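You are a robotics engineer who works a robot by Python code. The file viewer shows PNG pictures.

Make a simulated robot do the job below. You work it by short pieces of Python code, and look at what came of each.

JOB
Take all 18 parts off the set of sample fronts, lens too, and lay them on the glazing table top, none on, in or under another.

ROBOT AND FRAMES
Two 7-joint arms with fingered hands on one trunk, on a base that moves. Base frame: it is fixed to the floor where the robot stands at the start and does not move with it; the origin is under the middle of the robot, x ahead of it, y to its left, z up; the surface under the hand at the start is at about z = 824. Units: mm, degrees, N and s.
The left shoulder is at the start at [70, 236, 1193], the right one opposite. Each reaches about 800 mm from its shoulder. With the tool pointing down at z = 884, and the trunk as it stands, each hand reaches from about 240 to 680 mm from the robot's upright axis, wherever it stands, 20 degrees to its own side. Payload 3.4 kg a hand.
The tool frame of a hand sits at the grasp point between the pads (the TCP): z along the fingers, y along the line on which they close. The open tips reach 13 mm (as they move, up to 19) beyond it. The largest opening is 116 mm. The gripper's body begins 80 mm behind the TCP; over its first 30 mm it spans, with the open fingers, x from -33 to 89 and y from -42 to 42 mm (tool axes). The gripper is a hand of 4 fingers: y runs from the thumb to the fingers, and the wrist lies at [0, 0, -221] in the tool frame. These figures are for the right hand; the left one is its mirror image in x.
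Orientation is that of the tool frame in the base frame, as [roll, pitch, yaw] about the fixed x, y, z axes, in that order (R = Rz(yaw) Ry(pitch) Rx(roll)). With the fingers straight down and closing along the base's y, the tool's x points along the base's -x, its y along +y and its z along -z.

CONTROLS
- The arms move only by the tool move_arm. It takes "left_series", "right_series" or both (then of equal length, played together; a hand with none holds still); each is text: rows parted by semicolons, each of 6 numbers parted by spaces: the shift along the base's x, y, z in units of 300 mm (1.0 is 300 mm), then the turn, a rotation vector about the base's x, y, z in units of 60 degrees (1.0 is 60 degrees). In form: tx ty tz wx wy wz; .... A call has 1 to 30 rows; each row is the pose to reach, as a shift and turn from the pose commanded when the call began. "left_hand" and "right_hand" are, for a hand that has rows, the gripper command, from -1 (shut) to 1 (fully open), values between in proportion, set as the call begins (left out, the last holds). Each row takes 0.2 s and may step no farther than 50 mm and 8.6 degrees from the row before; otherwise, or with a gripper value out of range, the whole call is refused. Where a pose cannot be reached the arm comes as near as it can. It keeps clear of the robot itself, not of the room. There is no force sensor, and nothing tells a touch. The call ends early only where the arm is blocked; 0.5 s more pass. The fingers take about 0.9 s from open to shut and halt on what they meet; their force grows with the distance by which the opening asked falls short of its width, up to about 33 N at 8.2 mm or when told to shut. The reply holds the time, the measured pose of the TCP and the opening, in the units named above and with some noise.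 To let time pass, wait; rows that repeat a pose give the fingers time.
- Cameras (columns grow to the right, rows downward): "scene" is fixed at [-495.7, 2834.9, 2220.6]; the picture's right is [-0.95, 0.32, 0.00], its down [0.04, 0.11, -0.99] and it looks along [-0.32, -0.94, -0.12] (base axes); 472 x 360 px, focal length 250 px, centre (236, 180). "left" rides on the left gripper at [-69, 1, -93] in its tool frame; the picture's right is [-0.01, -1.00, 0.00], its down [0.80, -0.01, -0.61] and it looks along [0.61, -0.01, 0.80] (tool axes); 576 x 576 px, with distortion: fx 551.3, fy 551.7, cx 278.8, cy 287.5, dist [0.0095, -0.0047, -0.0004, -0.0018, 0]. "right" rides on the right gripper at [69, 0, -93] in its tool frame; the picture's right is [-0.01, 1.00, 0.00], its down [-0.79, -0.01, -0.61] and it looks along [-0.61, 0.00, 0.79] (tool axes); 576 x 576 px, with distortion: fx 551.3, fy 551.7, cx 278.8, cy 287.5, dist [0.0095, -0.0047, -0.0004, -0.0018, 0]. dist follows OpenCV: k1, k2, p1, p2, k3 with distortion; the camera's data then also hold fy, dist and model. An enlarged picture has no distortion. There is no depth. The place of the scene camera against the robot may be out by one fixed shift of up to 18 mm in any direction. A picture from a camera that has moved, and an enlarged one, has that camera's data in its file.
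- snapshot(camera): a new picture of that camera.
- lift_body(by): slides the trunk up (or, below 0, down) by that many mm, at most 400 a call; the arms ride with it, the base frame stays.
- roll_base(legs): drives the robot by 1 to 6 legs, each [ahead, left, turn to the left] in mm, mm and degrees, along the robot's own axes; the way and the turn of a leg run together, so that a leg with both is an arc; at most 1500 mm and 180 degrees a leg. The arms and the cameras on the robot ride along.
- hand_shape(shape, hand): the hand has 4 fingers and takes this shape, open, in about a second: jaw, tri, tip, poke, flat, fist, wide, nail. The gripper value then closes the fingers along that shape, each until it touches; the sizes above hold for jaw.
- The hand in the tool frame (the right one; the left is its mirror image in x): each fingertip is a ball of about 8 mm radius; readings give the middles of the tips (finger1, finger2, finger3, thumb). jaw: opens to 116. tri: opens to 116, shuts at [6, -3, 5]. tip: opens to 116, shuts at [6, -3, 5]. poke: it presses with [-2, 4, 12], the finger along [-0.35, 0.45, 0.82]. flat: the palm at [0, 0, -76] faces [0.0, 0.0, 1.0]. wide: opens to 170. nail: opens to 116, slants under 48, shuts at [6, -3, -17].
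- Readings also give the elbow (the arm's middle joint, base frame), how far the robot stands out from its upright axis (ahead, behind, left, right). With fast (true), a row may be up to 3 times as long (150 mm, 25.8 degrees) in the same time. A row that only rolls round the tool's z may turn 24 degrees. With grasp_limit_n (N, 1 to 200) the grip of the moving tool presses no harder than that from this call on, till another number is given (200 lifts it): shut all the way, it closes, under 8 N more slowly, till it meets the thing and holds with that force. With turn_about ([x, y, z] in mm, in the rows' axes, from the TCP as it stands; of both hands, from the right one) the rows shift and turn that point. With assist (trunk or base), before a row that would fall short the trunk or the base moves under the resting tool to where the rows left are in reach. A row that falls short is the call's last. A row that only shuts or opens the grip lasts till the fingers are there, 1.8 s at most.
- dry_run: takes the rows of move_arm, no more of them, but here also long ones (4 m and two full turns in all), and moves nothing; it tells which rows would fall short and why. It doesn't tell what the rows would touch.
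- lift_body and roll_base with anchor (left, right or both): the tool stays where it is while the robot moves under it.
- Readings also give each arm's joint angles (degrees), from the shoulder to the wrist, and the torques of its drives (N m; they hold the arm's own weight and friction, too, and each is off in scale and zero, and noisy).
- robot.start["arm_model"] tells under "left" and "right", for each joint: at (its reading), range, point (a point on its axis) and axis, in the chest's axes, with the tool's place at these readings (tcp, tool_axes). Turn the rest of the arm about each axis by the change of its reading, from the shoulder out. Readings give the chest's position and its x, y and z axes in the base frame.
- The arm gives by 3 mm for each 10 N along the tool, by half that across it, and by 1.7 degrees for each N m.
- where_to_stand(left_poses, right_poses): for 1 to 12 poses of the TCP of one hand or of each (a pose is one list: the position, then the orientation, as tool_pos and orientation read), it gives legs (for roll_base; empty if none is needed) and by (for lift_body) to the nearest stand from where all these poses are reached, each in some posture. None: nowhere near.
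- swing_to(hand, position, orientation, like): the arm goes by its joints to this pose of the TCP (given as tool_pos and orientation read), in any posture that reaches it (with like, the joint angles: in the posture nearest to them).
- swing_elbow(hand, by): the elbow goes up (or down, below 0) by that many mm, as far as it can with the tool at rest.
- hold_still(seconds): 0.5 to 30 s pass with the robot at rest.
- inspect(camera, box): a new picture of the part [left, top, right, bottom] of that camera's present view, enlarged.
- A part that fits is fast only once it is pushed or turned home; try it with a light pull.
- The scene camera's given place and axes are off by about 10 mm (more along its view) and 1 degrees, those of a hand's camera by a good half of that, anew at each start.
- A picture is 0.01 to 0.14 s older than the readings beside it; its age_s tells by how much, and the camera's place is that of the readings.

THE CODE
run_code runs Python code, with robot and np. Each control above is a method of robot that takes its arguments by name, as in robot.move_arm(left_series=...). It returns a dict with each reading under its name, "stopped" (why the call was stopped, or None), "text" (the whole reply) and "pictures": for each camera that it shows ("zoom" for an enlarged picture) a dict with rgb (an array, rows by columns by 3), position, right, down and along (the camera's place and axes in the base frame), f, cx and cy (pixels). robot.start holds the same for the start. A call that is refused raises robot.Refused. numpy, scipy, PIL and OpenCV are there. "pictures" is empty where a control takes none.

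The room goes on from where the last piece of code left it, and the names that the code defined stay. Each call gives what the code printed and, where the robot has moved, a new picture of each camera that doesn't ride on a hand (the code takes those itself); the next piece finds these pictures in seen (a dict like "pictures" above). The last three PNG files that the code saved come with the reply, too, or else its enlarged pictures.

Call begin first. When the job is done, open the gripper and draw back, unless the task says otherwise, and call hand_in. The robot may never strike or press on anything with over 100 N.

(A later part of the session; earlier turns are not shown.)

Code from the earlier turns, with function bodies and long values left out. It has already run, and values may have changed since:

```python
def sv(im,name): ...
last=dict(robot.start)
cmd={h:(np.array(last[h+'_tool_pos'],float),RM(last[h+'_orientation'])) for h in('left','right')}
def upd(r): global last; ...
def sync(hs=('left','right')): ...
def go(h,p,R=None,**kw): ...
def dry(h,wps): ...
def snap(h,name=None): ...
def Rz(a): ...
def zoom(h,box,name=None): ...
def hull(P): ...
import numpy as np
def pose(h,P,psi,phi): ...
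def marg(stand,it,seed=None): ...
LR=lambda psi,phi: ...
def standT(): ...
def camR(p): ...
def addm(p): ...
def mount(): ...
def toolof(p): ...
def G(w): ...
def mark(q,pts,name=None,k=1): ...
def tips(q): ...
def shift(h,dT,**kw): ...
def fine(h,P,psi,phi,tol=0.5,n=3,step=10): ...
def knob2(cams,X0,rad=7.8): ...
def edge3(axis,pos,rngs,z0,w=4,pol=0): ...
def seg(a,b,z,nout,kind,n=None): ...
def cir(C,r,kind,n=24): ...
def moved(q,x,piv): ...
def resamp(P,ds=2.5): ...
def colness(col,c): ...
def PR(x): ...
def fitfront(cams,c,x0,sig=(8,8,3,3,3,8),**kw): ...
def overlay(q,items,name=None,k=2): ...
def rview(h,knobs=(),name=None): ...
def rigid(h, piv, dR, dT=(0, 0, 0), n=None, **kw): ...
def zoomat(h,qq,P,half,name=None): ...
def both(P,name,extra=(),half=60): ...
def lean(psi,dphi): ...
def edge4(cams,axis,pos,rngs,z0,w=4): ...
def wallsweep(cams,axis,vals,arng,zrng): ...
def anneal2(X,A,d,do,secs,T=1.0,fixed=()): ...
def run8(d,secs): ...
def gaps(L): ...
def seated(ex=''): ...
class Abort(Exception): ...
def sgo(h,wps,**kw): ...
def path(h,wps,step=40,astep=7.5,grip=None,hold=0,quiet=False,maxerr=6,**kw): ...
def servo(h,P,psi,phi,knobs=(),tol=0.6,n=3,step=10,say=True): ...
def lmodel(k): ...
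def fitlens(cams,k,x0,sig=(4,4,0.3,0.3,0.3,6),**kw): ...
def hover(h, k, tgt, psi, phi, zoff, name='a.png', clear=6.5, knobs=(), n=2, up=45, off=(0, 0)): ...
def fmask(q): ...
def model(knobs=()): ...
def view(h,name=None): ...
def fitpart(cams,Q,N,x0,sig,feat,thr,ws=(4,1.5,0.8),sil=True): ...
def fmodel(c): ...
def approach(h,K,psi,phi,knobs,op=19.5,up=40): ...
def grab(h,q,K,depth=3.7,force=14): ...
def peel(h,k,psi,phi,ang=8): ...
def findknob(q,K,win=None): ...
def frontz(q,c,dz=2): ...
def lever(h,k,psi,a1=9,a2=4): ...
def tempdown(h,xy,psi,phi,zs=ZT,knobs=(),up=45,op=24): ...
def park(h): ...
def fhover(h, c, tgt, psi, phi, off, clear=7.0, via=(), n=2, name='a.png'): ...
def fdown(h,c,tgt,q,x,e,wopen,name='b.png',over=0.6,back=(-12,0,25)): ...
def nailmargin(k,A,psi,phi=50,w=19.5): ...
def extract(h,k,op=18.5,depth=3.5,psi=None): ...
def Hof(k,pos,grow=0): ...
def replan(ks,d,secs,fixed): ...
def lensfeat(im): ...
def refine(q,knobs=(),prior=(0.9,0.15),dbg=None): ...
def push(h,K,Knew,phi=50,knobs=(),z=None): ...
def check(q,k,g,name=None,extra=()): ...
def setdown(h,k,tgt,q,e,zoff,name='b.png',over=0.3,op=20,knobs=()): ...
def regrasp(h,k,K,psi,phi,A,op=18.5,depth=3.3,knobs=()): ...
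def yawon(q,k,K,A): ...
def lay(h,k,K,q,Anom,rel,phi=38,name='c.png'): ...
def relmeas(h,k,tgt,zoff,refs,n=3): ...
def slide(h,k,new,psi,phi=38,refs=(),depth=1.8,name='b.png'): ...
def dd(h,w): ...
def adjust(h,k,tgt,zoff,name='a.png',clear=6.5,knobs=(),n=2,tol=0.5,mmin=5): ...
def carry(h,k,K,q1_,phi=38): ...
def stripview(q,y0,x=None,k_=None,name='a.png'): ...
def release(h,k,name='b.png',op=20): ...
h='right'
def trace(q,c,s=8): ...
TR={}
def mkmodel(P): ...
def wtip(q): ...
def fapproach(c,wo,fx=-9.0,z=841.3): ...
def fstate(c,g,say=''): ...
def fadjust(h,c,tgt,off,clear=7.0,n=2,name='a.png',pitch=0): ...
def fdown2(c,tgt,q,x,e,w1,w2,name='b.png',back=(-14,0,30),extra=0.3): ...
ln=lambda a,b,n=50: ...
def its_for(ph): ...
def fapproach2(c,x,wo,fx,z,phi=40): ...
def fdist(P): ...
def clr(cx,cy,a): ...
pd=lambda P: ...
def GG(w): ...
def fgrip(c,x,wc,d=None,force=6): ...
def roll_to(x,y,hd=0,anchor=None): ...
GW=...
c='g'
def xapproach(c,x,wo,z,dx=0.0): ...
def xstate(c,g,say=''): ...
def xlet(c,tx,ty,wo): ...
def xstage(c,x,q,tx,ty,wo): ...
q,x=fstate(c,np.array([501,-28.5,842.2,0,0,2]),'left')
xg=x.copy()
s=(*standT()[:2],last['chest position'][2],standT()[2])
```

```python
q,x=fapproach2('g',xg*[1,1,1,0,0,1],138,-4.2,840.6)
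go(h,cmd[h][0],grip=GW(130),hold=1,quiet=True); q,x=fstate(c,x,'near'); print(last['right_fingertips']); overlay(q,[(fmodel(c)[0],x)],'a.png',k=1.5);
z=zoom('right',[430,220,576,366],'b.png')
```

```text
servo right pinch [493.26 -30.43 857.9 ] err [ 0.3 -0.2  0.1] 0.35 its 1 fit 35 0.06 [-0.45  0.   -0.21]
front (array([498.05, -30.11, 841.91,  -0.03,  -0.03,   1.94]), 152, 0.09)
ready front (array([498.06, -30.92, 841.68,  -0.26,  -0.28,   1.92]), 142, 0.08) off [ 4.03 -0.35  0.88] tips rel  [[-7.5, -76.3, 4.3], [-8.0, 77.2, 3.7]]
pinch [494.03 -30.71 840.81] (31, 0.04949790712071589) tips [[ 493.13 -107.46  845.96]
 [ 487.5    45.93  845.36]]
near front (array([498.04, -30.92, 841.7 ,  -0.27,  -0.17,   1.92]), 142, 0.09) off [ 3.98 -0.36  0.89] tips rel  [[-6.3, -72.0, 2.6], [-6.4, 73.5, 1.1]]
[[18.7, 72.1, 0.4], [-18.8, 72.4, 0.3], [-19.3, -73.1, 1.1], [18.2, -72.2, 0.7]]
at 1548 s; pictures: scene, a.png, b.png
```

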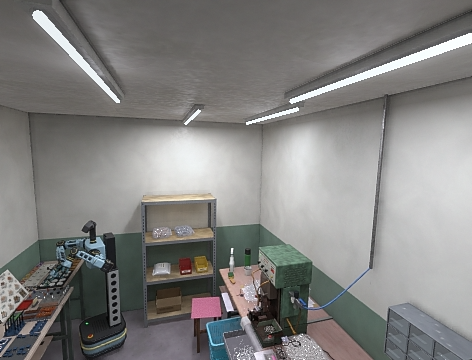

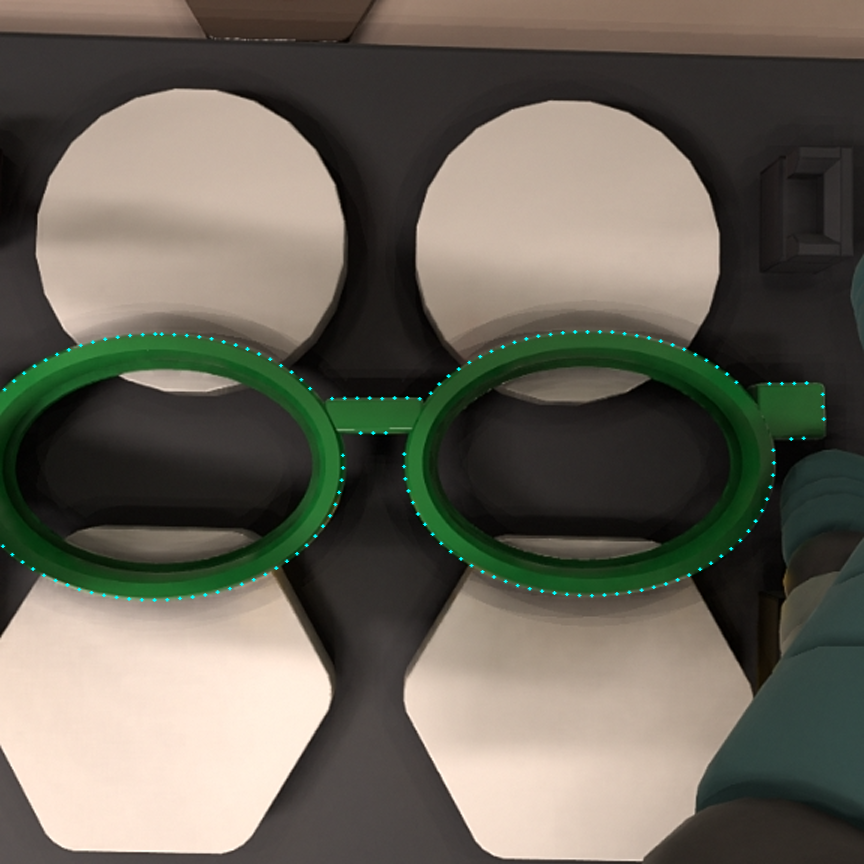

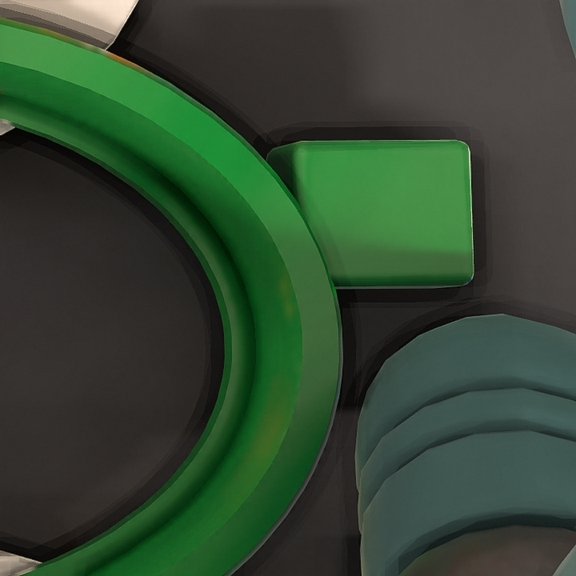

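```python
shift(h,[0,-0.3,-1.7],step=1,hold=1); q,x=fstate(c,x,'low')
go(h,cmd[h][0],grip=GW(120),grasp_limit_n=5,hold=1,quiet=True); qa,xa=fstate(c,x,'closed'); print(last['right_fingertips'])
upd(robot.hold_still(seconds=1.5)); q,x=fstate(c,xa,'later'); print(last['right_fingertips'])
sv(np.hstack([overlay(qa,[(fmodel(c)[0],xa)],k=1.5),overlay(q,[(fmodel(c)[0],x)],k=1.5)]),'a.png')
```

```text
low front (array([497.43, -30.96, 842.75,  -0.2 ,  -0.43,   2.  ]), 143, 0.06) off [4.   0.47 2.25] tips rel  [[-6.3, -72.9, 1.1], [-6.4, 72.6, -0.2]]
closed front (array([500.52, -30.84, 842.53,  -0.01,  -0.51,   2.27]), 127, 0.07) off [7.13 0.41 1.95] tips rel  [[-7.5, -68.9, -1.6], [-8.2, 67.9, -1.0]]
[[19.3, 66.7, 3.6], [-19.1, 68.5, 4.1], [-19.2, -68.3, 2.6], [18.4, -68.5, 3.3]]
later front (array([501.66, -31.18, 842.69,  -0.4 ,  -0.32,   2.55]), 127, 0.07) off [ 8.25 -0.03  2.11] tips rel  [[-8.4, -68.9, -1.3], [-8.4, 67.6, -1.3]]
[[19.3, 66.7, 3.6], [-18.3, 68.9, 4.0], [-18.9, -67.6, 3.1], [18.4, -68.5, 3.3]]
at 1554 s; pictures: scene, a.png
```

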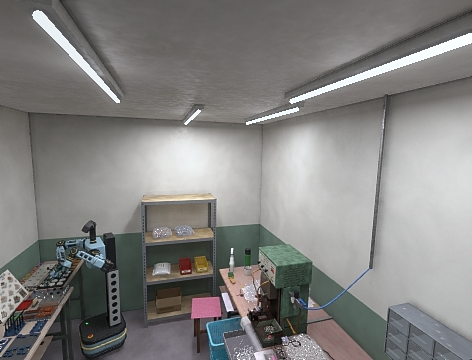

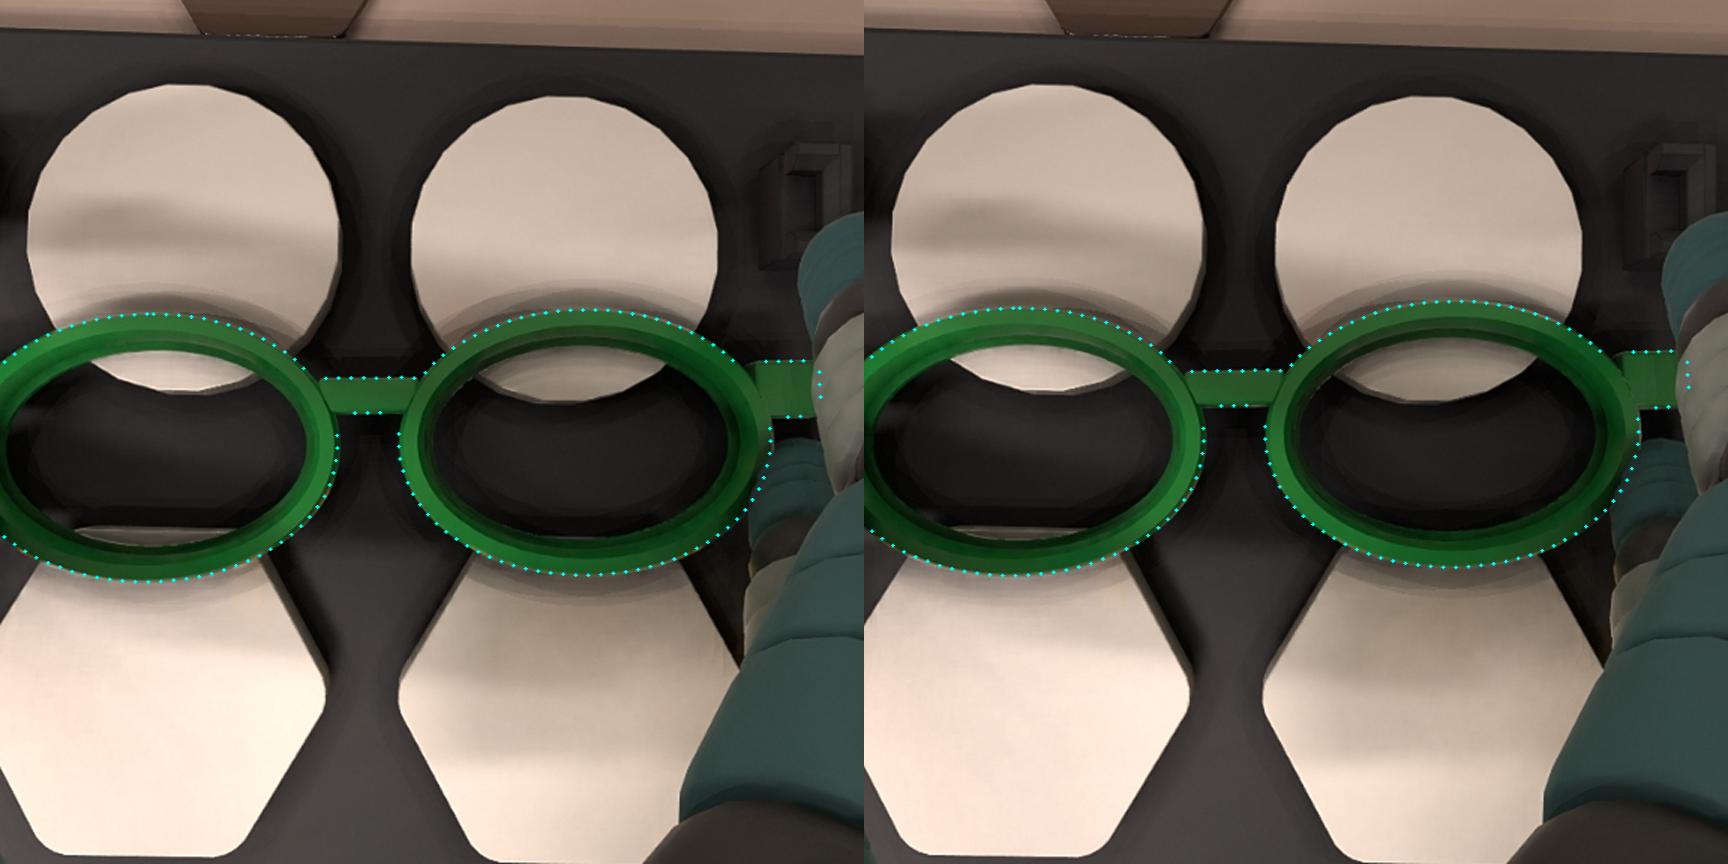

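```python
shift(h,[-3,0,0],step=2); go(h,cmd[h][0],grip=GW(140),hold=1,quiet=True); shift(h,[0,0,12],step=3); shift(h,[0,0,22],step=12,grip=GW(153))
q,x=fstate(c,np.array([499,-31,842.2,0,0,2.5]),'left'); xg=x.copy(); print(last['right_fingertips'])
q,x=fapproach2('g',xg*[1,1,1,0,0,1],153,11.5,835.6); print(last['right_fingertips'])
```

```text
left front (array([500.01, -31.02, 842.91,   0.06,   0.48,   1.66]), 155, 0.08) off [  9.2   -2.22 -30.26] tips rel  [[-15.2, -81.8, 39.2], [-16.7, 86.7, 38.5]]
[[18.9, 84.0, -6.0], [-18.5, 84.0, -6.6], [-18.9, -84.5, -6.6], [18.3, -83.5, -6.5]]
servo right pinch [512.12 -32.13 857.69] err [-0.62  1.45  0.31] 0.38 its 2 fit 56 0.08 [ 0.4  -0.    0.28]
front (array([500.08, -32.93, 842.57,   0.01,  -0.17,   1.65]), 152, 0.1)
ready front (array([500.38, -32.63, 841.48,  -0.28,  -0.74,   1.78]), 137, 0.07) off [-10.5    0.49   6.78] tips rel  [[3.6, -84.4, 2.2], [3.9, 84.1, 1.3]]
pinch [510.89 -32.79 834.69] (28, 0.050849716406837095) tips [[ 506.63 -116.91  843.71]
 [ 501.65   51.52  842.81]]
[[18.9, 84.0, -6.0], [-18.5, 84.0, -6.6], [-18.9, -84.5, -6.6], [18.3, -83.5, -6.5]]
at 1568 s; pictures: scene, a.png
```

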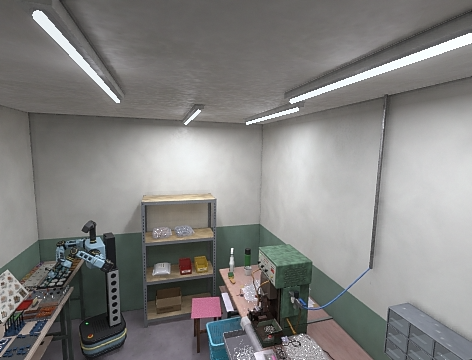

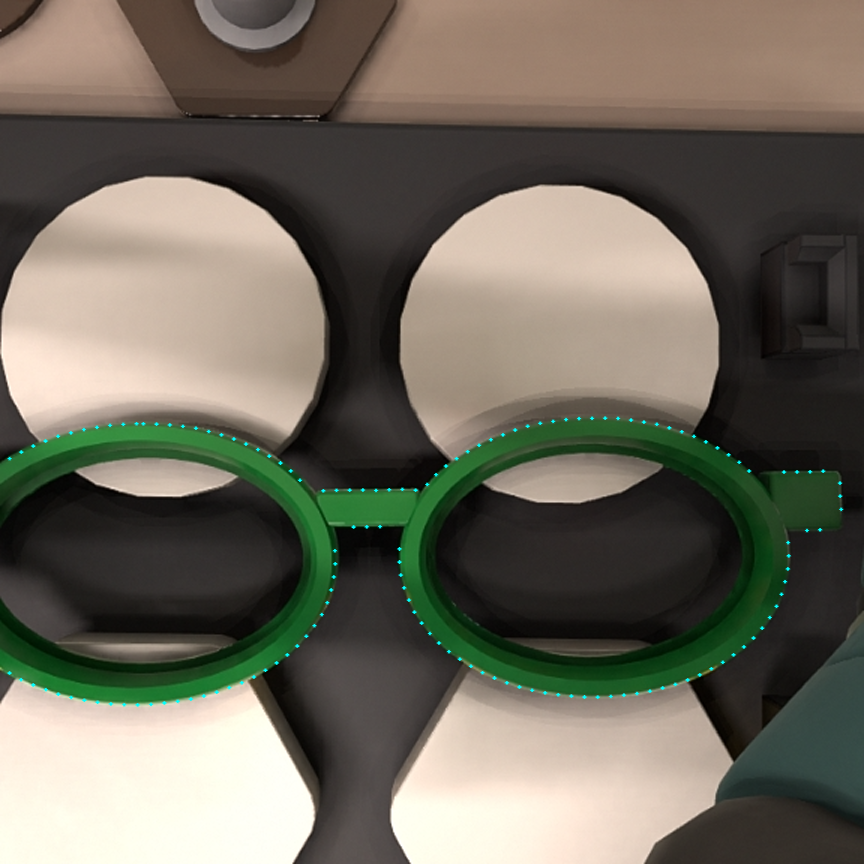

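```python
shift(h,[1.6,0,-0.3],step=1,hold=1); go(h,cmd[h][0],grip=GW(147),hold=1,quiet=True); q,x=fstate(c,x,'near'); print(last['right_fingertips'])
go(h,cmd[h][0],grip=GW(134),grasp_limit_n=6,hold=1,quiet=True); qa,xa=fstate(c,x,'closed'); print(last['right_fingertips'])
upd(robot.hold_still(seconds=1.5)); q,x=fstate(c,xa,'later')
sv(np.hstack([overlay(qa,[(fmodel(c)[0],xa)],k=1.5),overlay(q,[(fmodel(c)[0],x)],k=1.5)]),'a.png')
```

```text
near front (array([499.92, -32.61, 842.26,  -0.3 ,  -0.48,   1.62]), 117, 0.07) off [-13.42   0.01   7.88] tips rel  [[6.2, -82.1, 0.8], [8.0, 82.1, -1.3]]
[[19.4, 81.1, -5.5], [-19.2, 82.1, -6.7], [-18.8, -82.1, -4.5], [17.9, -81.5, -4.6]]
closed front (array([500.32, -31.79, 841.82,  -0.21,  -0.72,   1.78]), 119, 0.08) off [-12.37   0.16   6.06] tips rel  [[7.2, -79.5, -0.0], [7.4, 79.4, -1.1]]
[[19.7, 74.2, -0.1], [-19.1, 79.4, -3.3], [-19.7, -79.5, -3.1], [18.2, -74.9, -0.6]]
later front (array([500.08, -31.94, 842.56,  -0.29,  -0.62,   1.72]), 118, 0.07) off [-12.24   0.17   5.09] tips rel  [[7.5, -77.7, 0.8], [8.4, 77.6, -0.5]]
at 1574 s; pictures: scene, a.png
```

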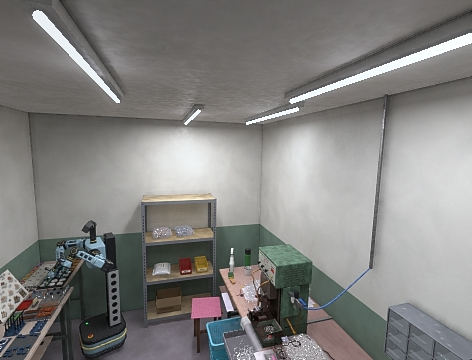

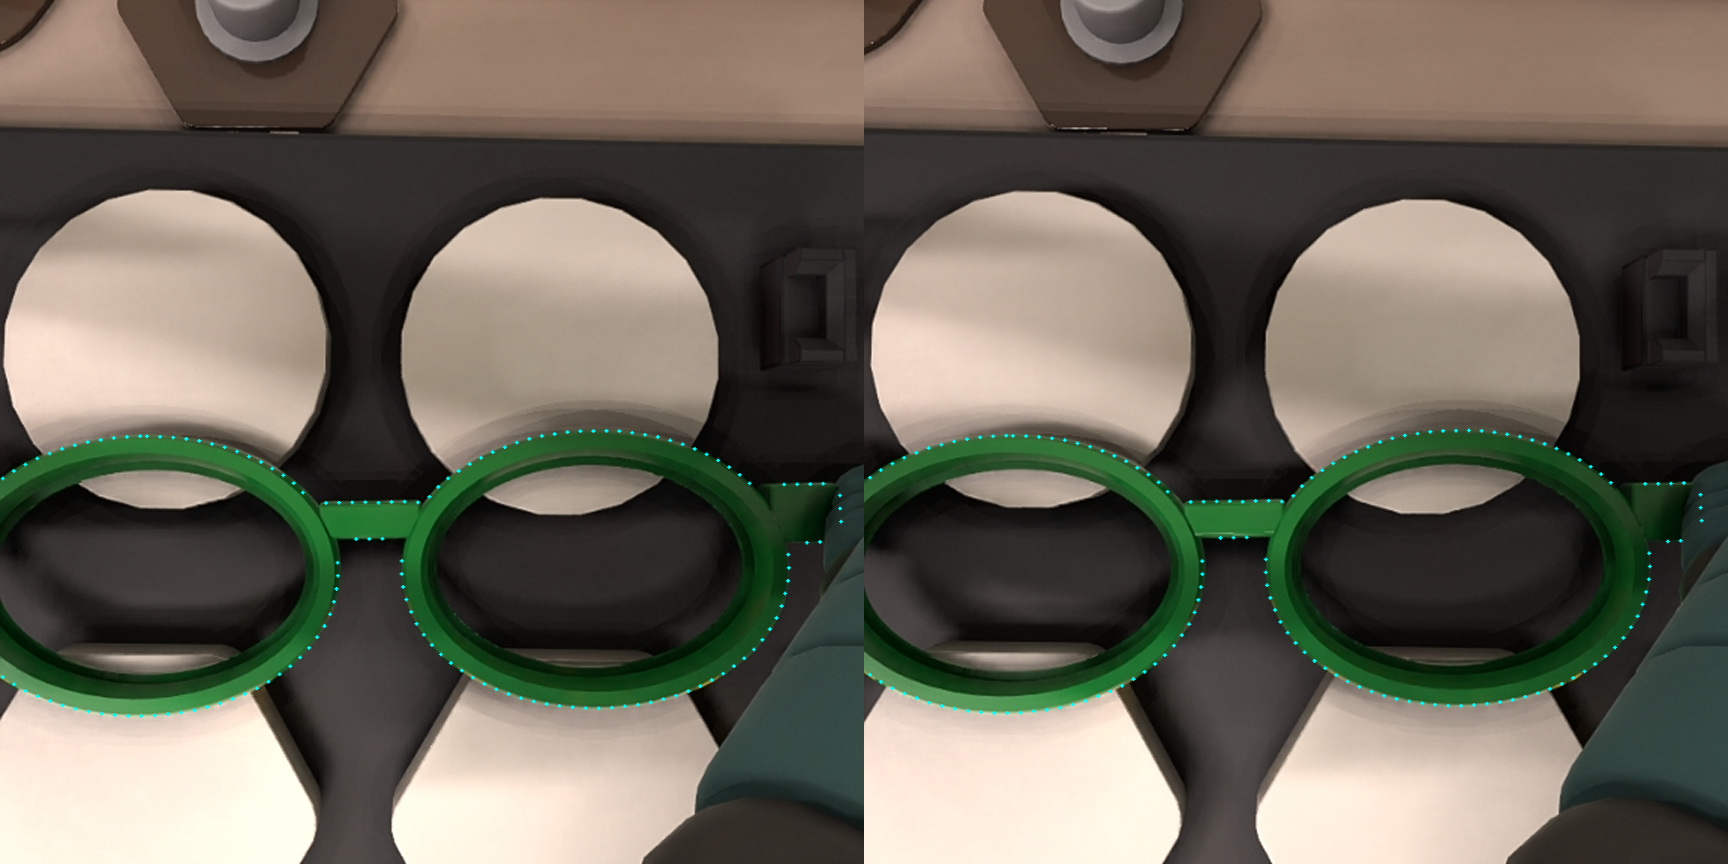

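```python
shift(h,[0,0,3.5],step=1.5,hold=1,grasp_limit_n=5); qa,xa=fstate(c,x+[0,0,2,0,0,0],'up3'); print(last['right_fingertips'])
upd(robot.hold_still(seconds=1.0)); q,x=fstate(c,xa,'later'); print(last['right_fingertips'])
sv(np.hstack([overlay(qa,[(fmodel(c)[0],xa)],k=1.5),overlay(q,[(fmodel(c)[0],x)],k=1.5)]),'a.png')
```

```text
up3 front (array([502.72, -36.69, 842.51,  -0.04,  -1.69,   1.47]), 117, 0.08) off [-10.55  -4.86  -2.58] tips rel  [[9.4, -65.2, 4.8], [9.1, 74.5, 3.6]]
[[19.7, 74.2, -0.1], [-19.1, 70.1, 2.3], [-18.8, -69.6, 2.1], [18.2, -74.9, -0.6]]
later front (array([502.71, -36.42, 842.33,   0.04,  -1.61,   1.5 ]), 116, 0.08) off [-10.61  -4.94  -2.3 ] tips rel  [[9.4, -65.1, 4.7], [8.6, 76.2, 3.9]]
[[19.7, 74.2, -0.1], [-19.1, 70.1, 2.3], [-18.8, -71.2, 1.1], [18.2, -74.9, -0.6]]
at 1578 s; pictures: scene, a.png
```

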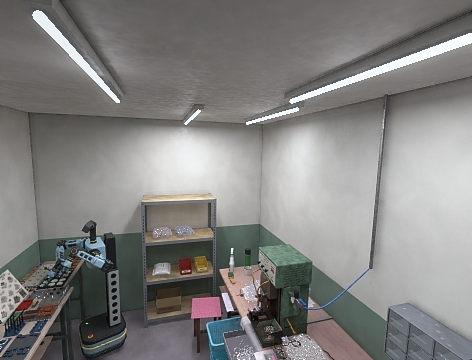

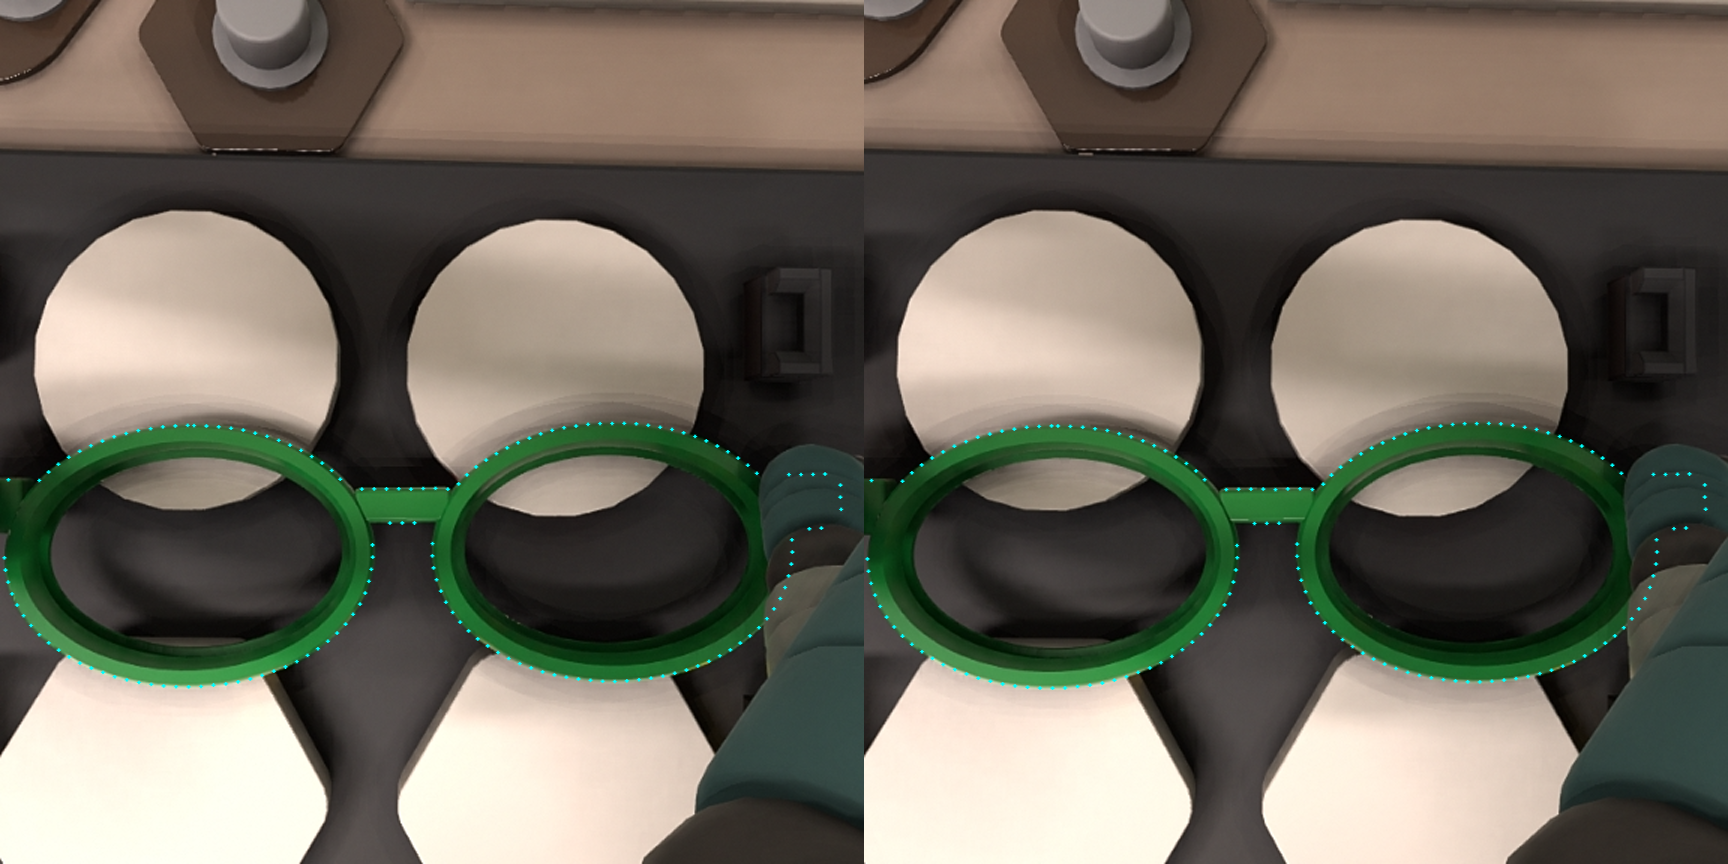

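```python
shift(h,[0,0,5],step=2); go(h,cmd[h][0],grip=GW(150),hold=1,quiet=True); shift(h,[0,0,12],step=4); shift(h,[-8,0,35],step=12)
q,x=fstate(c,np.array([502.7,-36.4,842.2,0,0,1.5]),'left'); xg=x.copy(); ims=[q['rgb']]
r=upd(robot.hand_shape(shape='tip',hand='right')); sync(); print(r['right_fingertips'])
for w in(60,30,10):
    go(h,cmd[h][0],grip=G(w),hold=1,quiet=True); print(w,last['right_fingertips'],last['right_grip_width'])
    if w==30: ims.append(snap('right')['rgb'])
sv(np.hstack(ims),'a.png')
```

```text
left front (array([503.86, -42.43, 842.3 ,  -0.15,  -0.94,  -1.67]), 167, 0.08) off [ -1.78 -11.19 -46.96] tips rel  [[0.3, -73.2, 55.2], [-9.7, 93.3, 55.2]]
[[19.1, 67.2, 3.9], [-18.8, 67.2, 3.9], [-18.5, -67.2, 3.2], [18.1, -66.0, 4.2]]
60 [[19.1, 38.1, 5.0], [-18.9, 37.3, 5.1], [-19.6, -36.6, 5.7], [17.8, -37.2, 4.7]] 59.8
30 [[19.2, 23.9, 4.1], [-19.7, 22.6, 4.8], [-19.8, -23.3, 3.9], [17.9, -23.7, 5.3]] 30.6
10 [[19.2, 13.0, 4.2], [-19.1, 11.7, 5.3], [-19.5, -11.2, 3.5], [17.6, -13.0, 4.7]] 9.3
at 1588 s; pictures: scene, a.png
```

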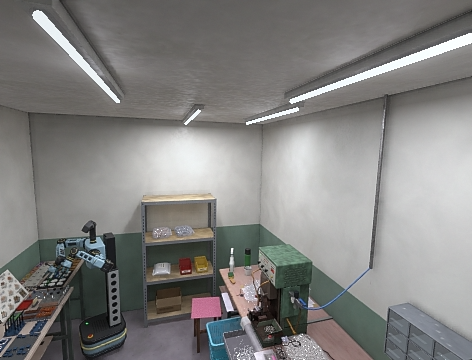

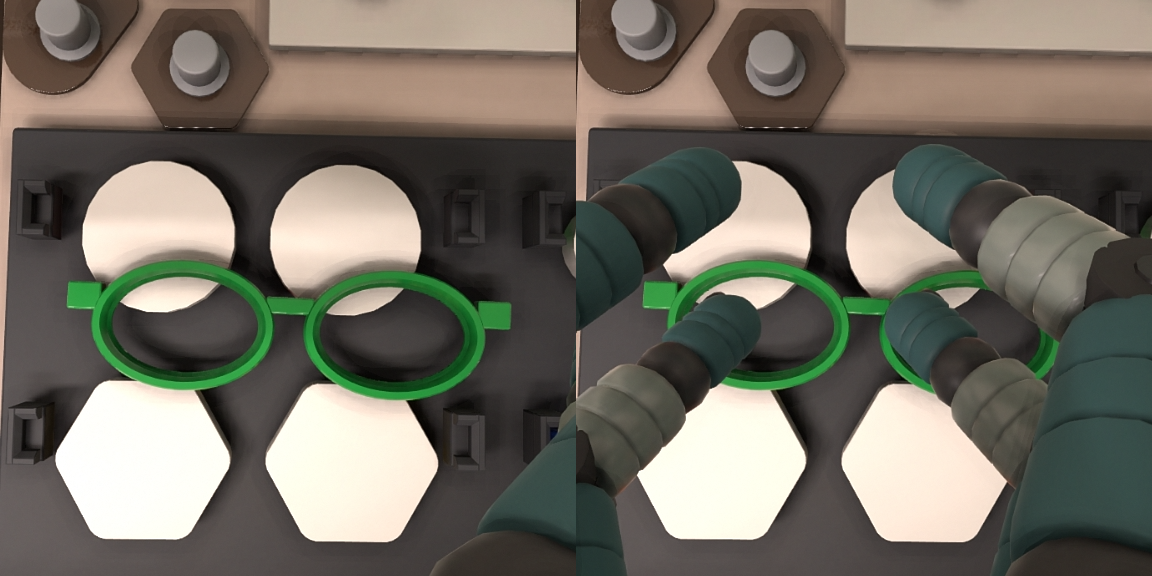

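```python
r=upd(robot.hand_shape(shape='jaw',hand='right')); sync()
PH2=18
q,x=fapproach2('g',xg*[1,1,1,0,0,1],40,-1.2,844.0,phi=PH2); print(last['right_fingertips'],np.round(q['tT']+np.array(q['tips'])@q['RT'].T,1).tolist())
```

```text
servo right pinch [505.64 -43.23 858.81] err [-2.98  0.83 -0.81] 0.27 its 2 fit 0 0 [0. 0. 0.]
front (array([504.11, -43.6 , 842.61,   0.03,   0.01,  -1.65]), 41, 0.07)
ready front (array([504.84, -42.74, 841.52,  -0.11,  -0.33,  -1.57]), 40, 0.06) off [ 1.1  -0.75 -0.35] tips rel  [[-2.0, -27.3, -0.4], [-0.5, 28.1, -0.2]]
pinch [503.76 -41.96 841.87] (0, 0) tips [[502.11 -70.02 841.15]
 [505.16 -14.59 841.36]]
[[18.9, 28.5, 5.5], [-19.9, 28.1, 4.7], [-18.7, -27.4, 5.0], [18.0, -28.4, 4.8]] [[539.2, -71.7, 852.3], [502.1, -70.0, 841.1], [505.2, -14.6, 841.4], [540.0, -14.8, 852.9]]
at 1597 s; pictures: scene, a.png
```

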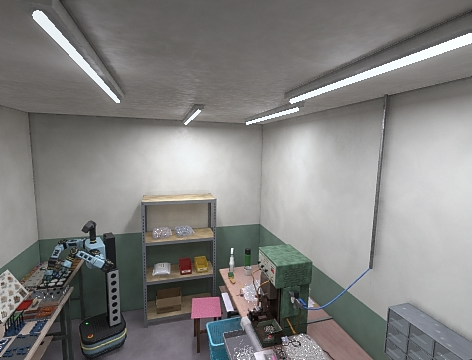

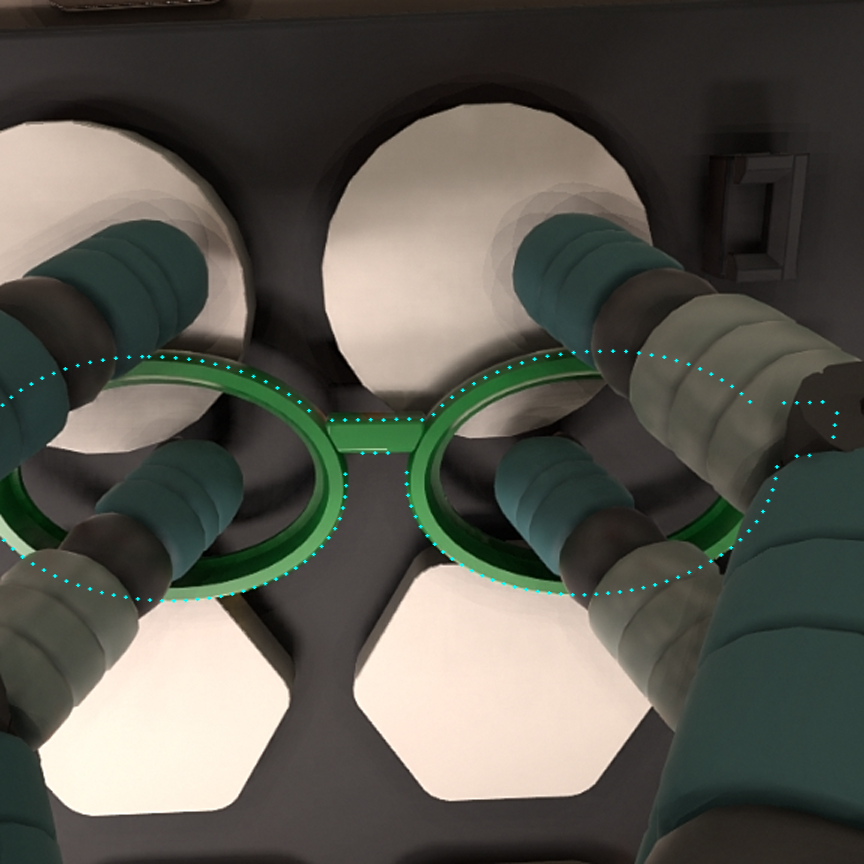

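```python
shift(h,[-2,-0.6,0.3],step=1.5,hold=1); go(h,cmd[h][0],grip=G(12),grasp_limit_n=3.5,hold=1,quiet=True); qa,xa=fstate(c,x,'closed'); print(last['right_fingertips'])
shift(h,[-3.5,4,0],step=2,hold=1); q,x=fstate(c,xa+[-3.5,4,0,0,0,0],'dragged')
sv(np.hstack([overlay(qa,[(fmodel(c)[0],xa)],k=1.5),overlay(q,[(fmodel(c)[0],x)],k=1.5)]),'a.png')
```

```text
closed front (array([502.73, -42.99, 843.25,  -0.12,   0.4 ,  -1.79]), 19, 0.08) off [ 1.03  0.13 -1.68] tips rel  [[-0.9, -15.4, 1.7], [-1.3, 15.1, 0.6]]
[[19.3, 14.0, 4.5], [-18.9, 15.3, 4.3], [-19.6, -15.2, 5.3], [18.1, -13.3, 4.8]]
dragged front (array([498.53, -37.95, 843.89,  -0.17,  -0.03,  -2.21]), 10, 0.04) off [2.06 0.01 0.82] tips rel  [[-1.5, -13.7, -1.4], [-2.4, 15.2, -1.9]]
at 1602 s; pictures: scene, a.png
```

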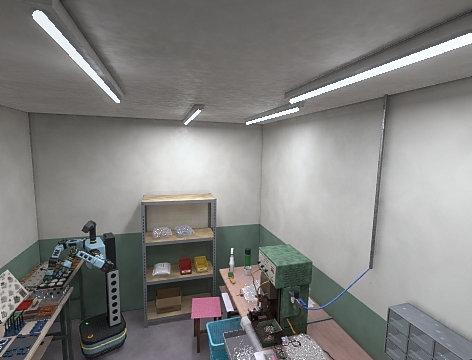

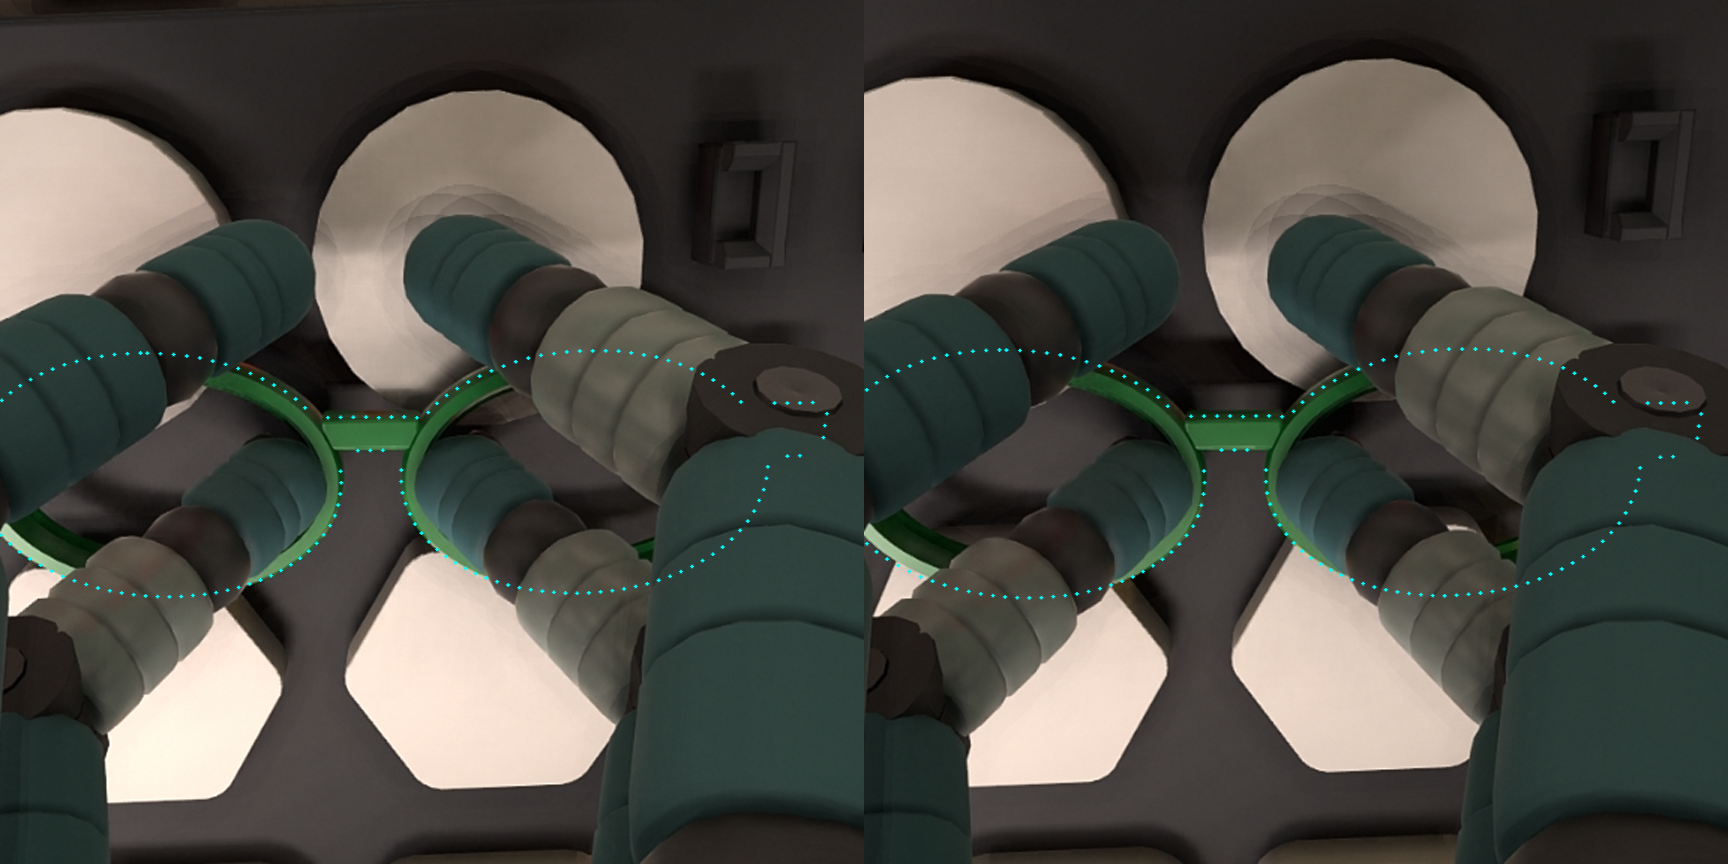

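```python
go(h,cmd[h][0],grip=G(36),hold=1,quiet=True); q,x=fstate(c,np.r_[x[:2],842.2,0,0,x[5]],'open'); print(q['pinch'])
dz=float(np.clip(-2.2-(wtip(q)[:,2].mean()-x[2]),-4.5,-2)); print(dz)
shift(h,[x[0]-0.3-wtip(q)[:,0].mean(),0,dz],step=1.5,hold=1); q,x=fstate(c,x,'deep'); print(q['pinch'])
go(h,cmd[h][0],grip=G(12),grasp_limit_n=5,hold=1,quiet=True); qa,xa=fstate(c,x,'closed'); print(last['right_fingertips'])
shift(h,[0,0,5],step=1.5,hold=1); q,x=fstate(c,xa+[0,0,4,0,0,0],'up5'); print(last['right_fingertips'],q['pinch'])
sv(np.hstack([overlay(qa,[(fmodel(c)[0],xa)],k=1.5),overlay(q,[(fmodel(c)[0],x)],k=1.5)]),'a.png')
```

```text
open front (array([497.82, -39.15, 842.94,   0.11,   0.17,  -1.83]), 38, 0.05) off [ 0.45  0.33 -1.02] tips rel  [[0.1, -26.2, 1.0], [-0.7, 26.0, -0.1]]
[497.36 -39.47 843.96]
-2.635486318630183
deep front (array([497.43, -38.42, 842.88,  -0.24,  -0.32,  -1.75]), 39, 0.04) off [ 0.76 -0.08  2.02] tips rel  [[-0.3, -25.8, -2.0], [-1.0, 26.4, -3.2]]
[496.67 -38.32 840.87]
closed front (array([497.79, -38.11, 843.05,  -0.03,   0.21,  -1.44]), 25, 0.05) off [0.27 0.03 0.8 ] tips rel  [[0.1, -16.4, -0.1], [0.7, 14.8, -0.3]]
[[18.7, 8.0, 2.5], [-18.3, 16.4, 3.7], [-18.0, -14.8, 4.1], [17.9, -12.2, 3.3]]
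up5 front (array([497.68, -38.57, 847.13,  -0.03,   0.21,  -1.49]), 5, 0.01) off [ 1.33 -0.03 -0.56] tips rel  [[-1.5, -13.6, -0.3], [-1.1, 13.7, 1.1]]
[[18.9, 12.0, 4.3], [-19.4, 13.6, 5.1], [-18.7, -13.7, 3.9], [17.8, -12.8, 5.0]] [496.35 -38.51 847.69]
at 1612 s; pictures: scene, a.png
```

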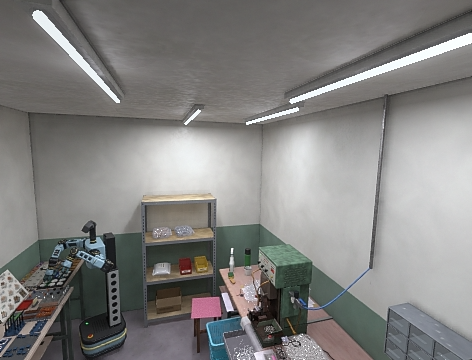

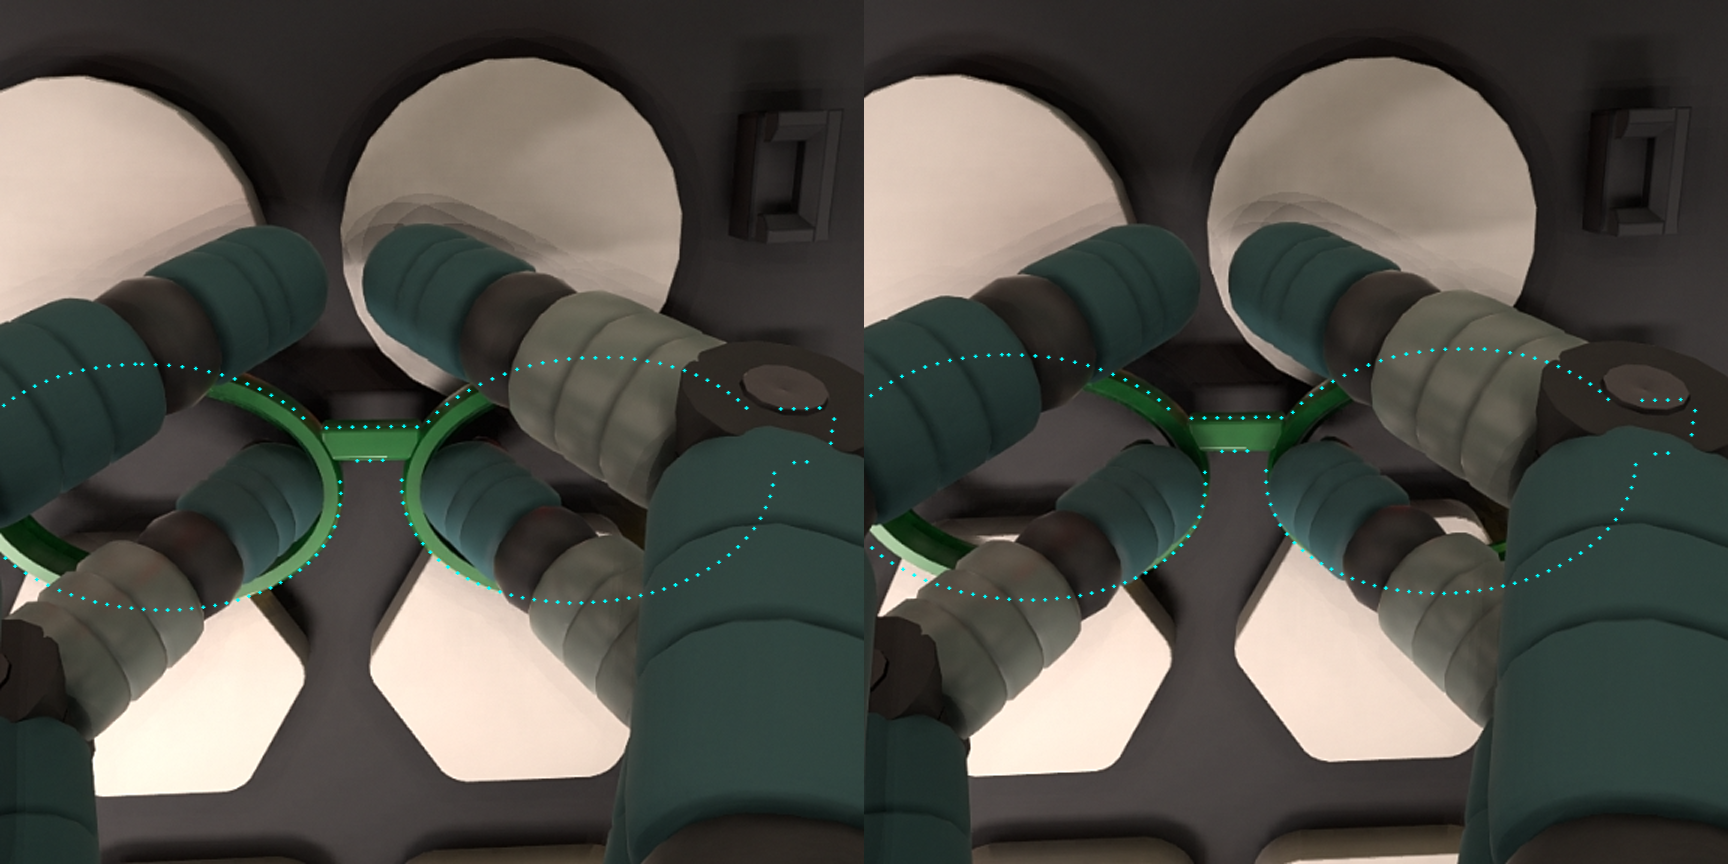

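```python
go(h,cmd[h][0],grip=G(38),hold=1,quiet=True); q,x=fstate(c,np.array([497.7,-38.4,842.5,0,0,-1.5]),'open')
shift(h,[x[0]-0.3-wtip(q)[:,0].mean(),x[1]-wtip(q)[:,1].mean(),-0.8-(wtip(q)[:,2].mean()-x[2])],step=1.5,hold=1)
go(h,cmd[h][0],grip=G(16),grasp_limit_n=3,hold=1,quiet=True); shift(h,[0.3,-29.8-x[1],0],step=2,hold=1)
go(h,cmd[h][0],grip=G(38),hold=1,quiet=True); shift(h,[0,0,14],step=3); shift(h,[0,0,25],step=12,grip=G(100))
q,x=fstate(c,np.array([498,-30,842.3,0,0,-1.5]),'left'); xg=x.copy(); print(q['fit'][:2]); overlay(q,[(fmodel(c)[0],x)],'a.png',k=1.5)
P=TR['g'][0]; B_=P[np.abs(P[:,1])<2]; print('bridge',B_[:,0].min(),B_[:,0].max())
for xx in(-8,-9,-10,-11,-12,-14): print(xx,np.hypot(P[:,0]-xx,P[:,1]).min().round(2))
```

```text
open front (array([496.97, -38.4 , 842.11,  -0.52,  -0.68,  -1.55]), 40, 0.04) off [ 0.19  0.14 -2.42] tips rel  [[-0.9, -27.4, 1.3], [-0.3, 27.1, 2.8]]
left front (array([495.19, -28.9 , 842.76,   0.2 ,  -0.39,  -1.67]), 104, 0.07) off [  0.05  -0.05 -38.8 ] tips rel  [[0.2, -57.0, 37.5], [0.2, 57.8, 38.8]]
(23, 0.10355534510111385)
bridge 5.25 11.125
-8 6.28
-9 6.66
-10 7.04
-11 7.49
-12 7.95
-14 9.05
at 1622 s; pictures: scene, a.png
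```

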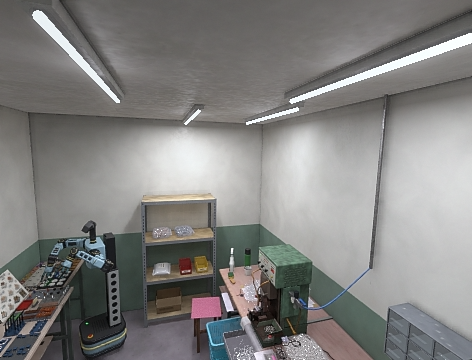

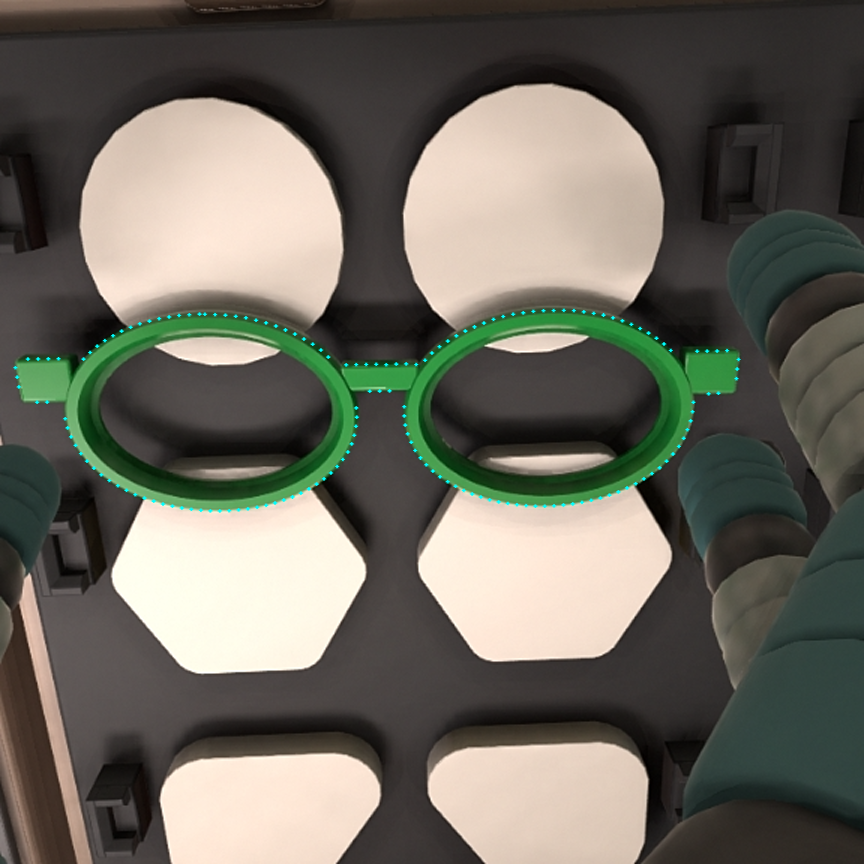

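```python
def vapproach(c,x,wo,z,fx=3.9,phi=24):
    h='right'; psi=x[5]+90; R=Rz(x[5]); aim=lambda x,z: np.r_[(x[:3]+R@[fx,0,0])[:2],z]
    sgo(h,[pose(h,aim(x,890),psi-45,phi),pose(h,aim(x,885),psi,phi)],grip=G(wo),quiet=True); sgo(h,[pose(h,aim(x,858),psi,phi)],step=12,quiet=True)
    q=servo(h,aim(x,858),psi,phi,(),n=1); f=fitfront([q],c,x,sig=(1.5,1.5,1,0.3,0.3,0.5)); print('front',f); x=f[0]; e=aim(x,z)-q['pinch']
    if f[1]<20 or np.linalg.norm(e[:2])>3.5: overlay(q,[(fmodel(c)[0],x)],'a.png'); raise Abort('front')
    shift(h,e+[0,0,9],step=3,hold=1); q,x=fstate(c,x,'above'); e=aim(x,x[2]+z-842.2)-q['pinch']
    shift(h,e*[.7,.7,1],step=2,hold=1); q,x=fstate(c,x,'ready'); print(q['pinch'],last['right_fingertips'])
    overlay(q,[(fmodel(c)[0],x)],'a.png',k=1.5); return q,x
q,x=vapproach('g',xg*[1,1,1,0,0,1],25,840.6)
```

```text
servo right pinch [498.9  -29.78 859.72] err [ 0.19  0.77 -1.72] 0.3 its 1 fit 10 0.23 [0.15 0.   0.06]
front (array([497.98, -30.56, 842.86,  -0.16,  -0.03,  -1.62]), 129, 0.11)
above front (array([498.61, -29.15, 841.02,  -0.3 ,  -0.68,  -1.64]), 127, 0.11) off [-3.55 -0.09 -7.19] tips rel  [[24.1, 0.8, 6.2], [-16.1, 0.1, 6.5]]
ready front (array([497.86, -29.85, 842.93,  -0.3 ,  -0.36,  -1.67]), 119, 0.13) off [-3.76  0.14  1.03] tips rel  [[24.3, 0.5, -2.0], [-15.9, -0.2, -1.7]]
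[501.61 -30.1  841.9 ] [[18.5, 21.2, 4.7], [-18.7, 20.5, 5.5], [-19.4, -19.7, 4.9], [18.9, -20.4, 4.3]]
at 1632 s; pictures: scene, a.png
```

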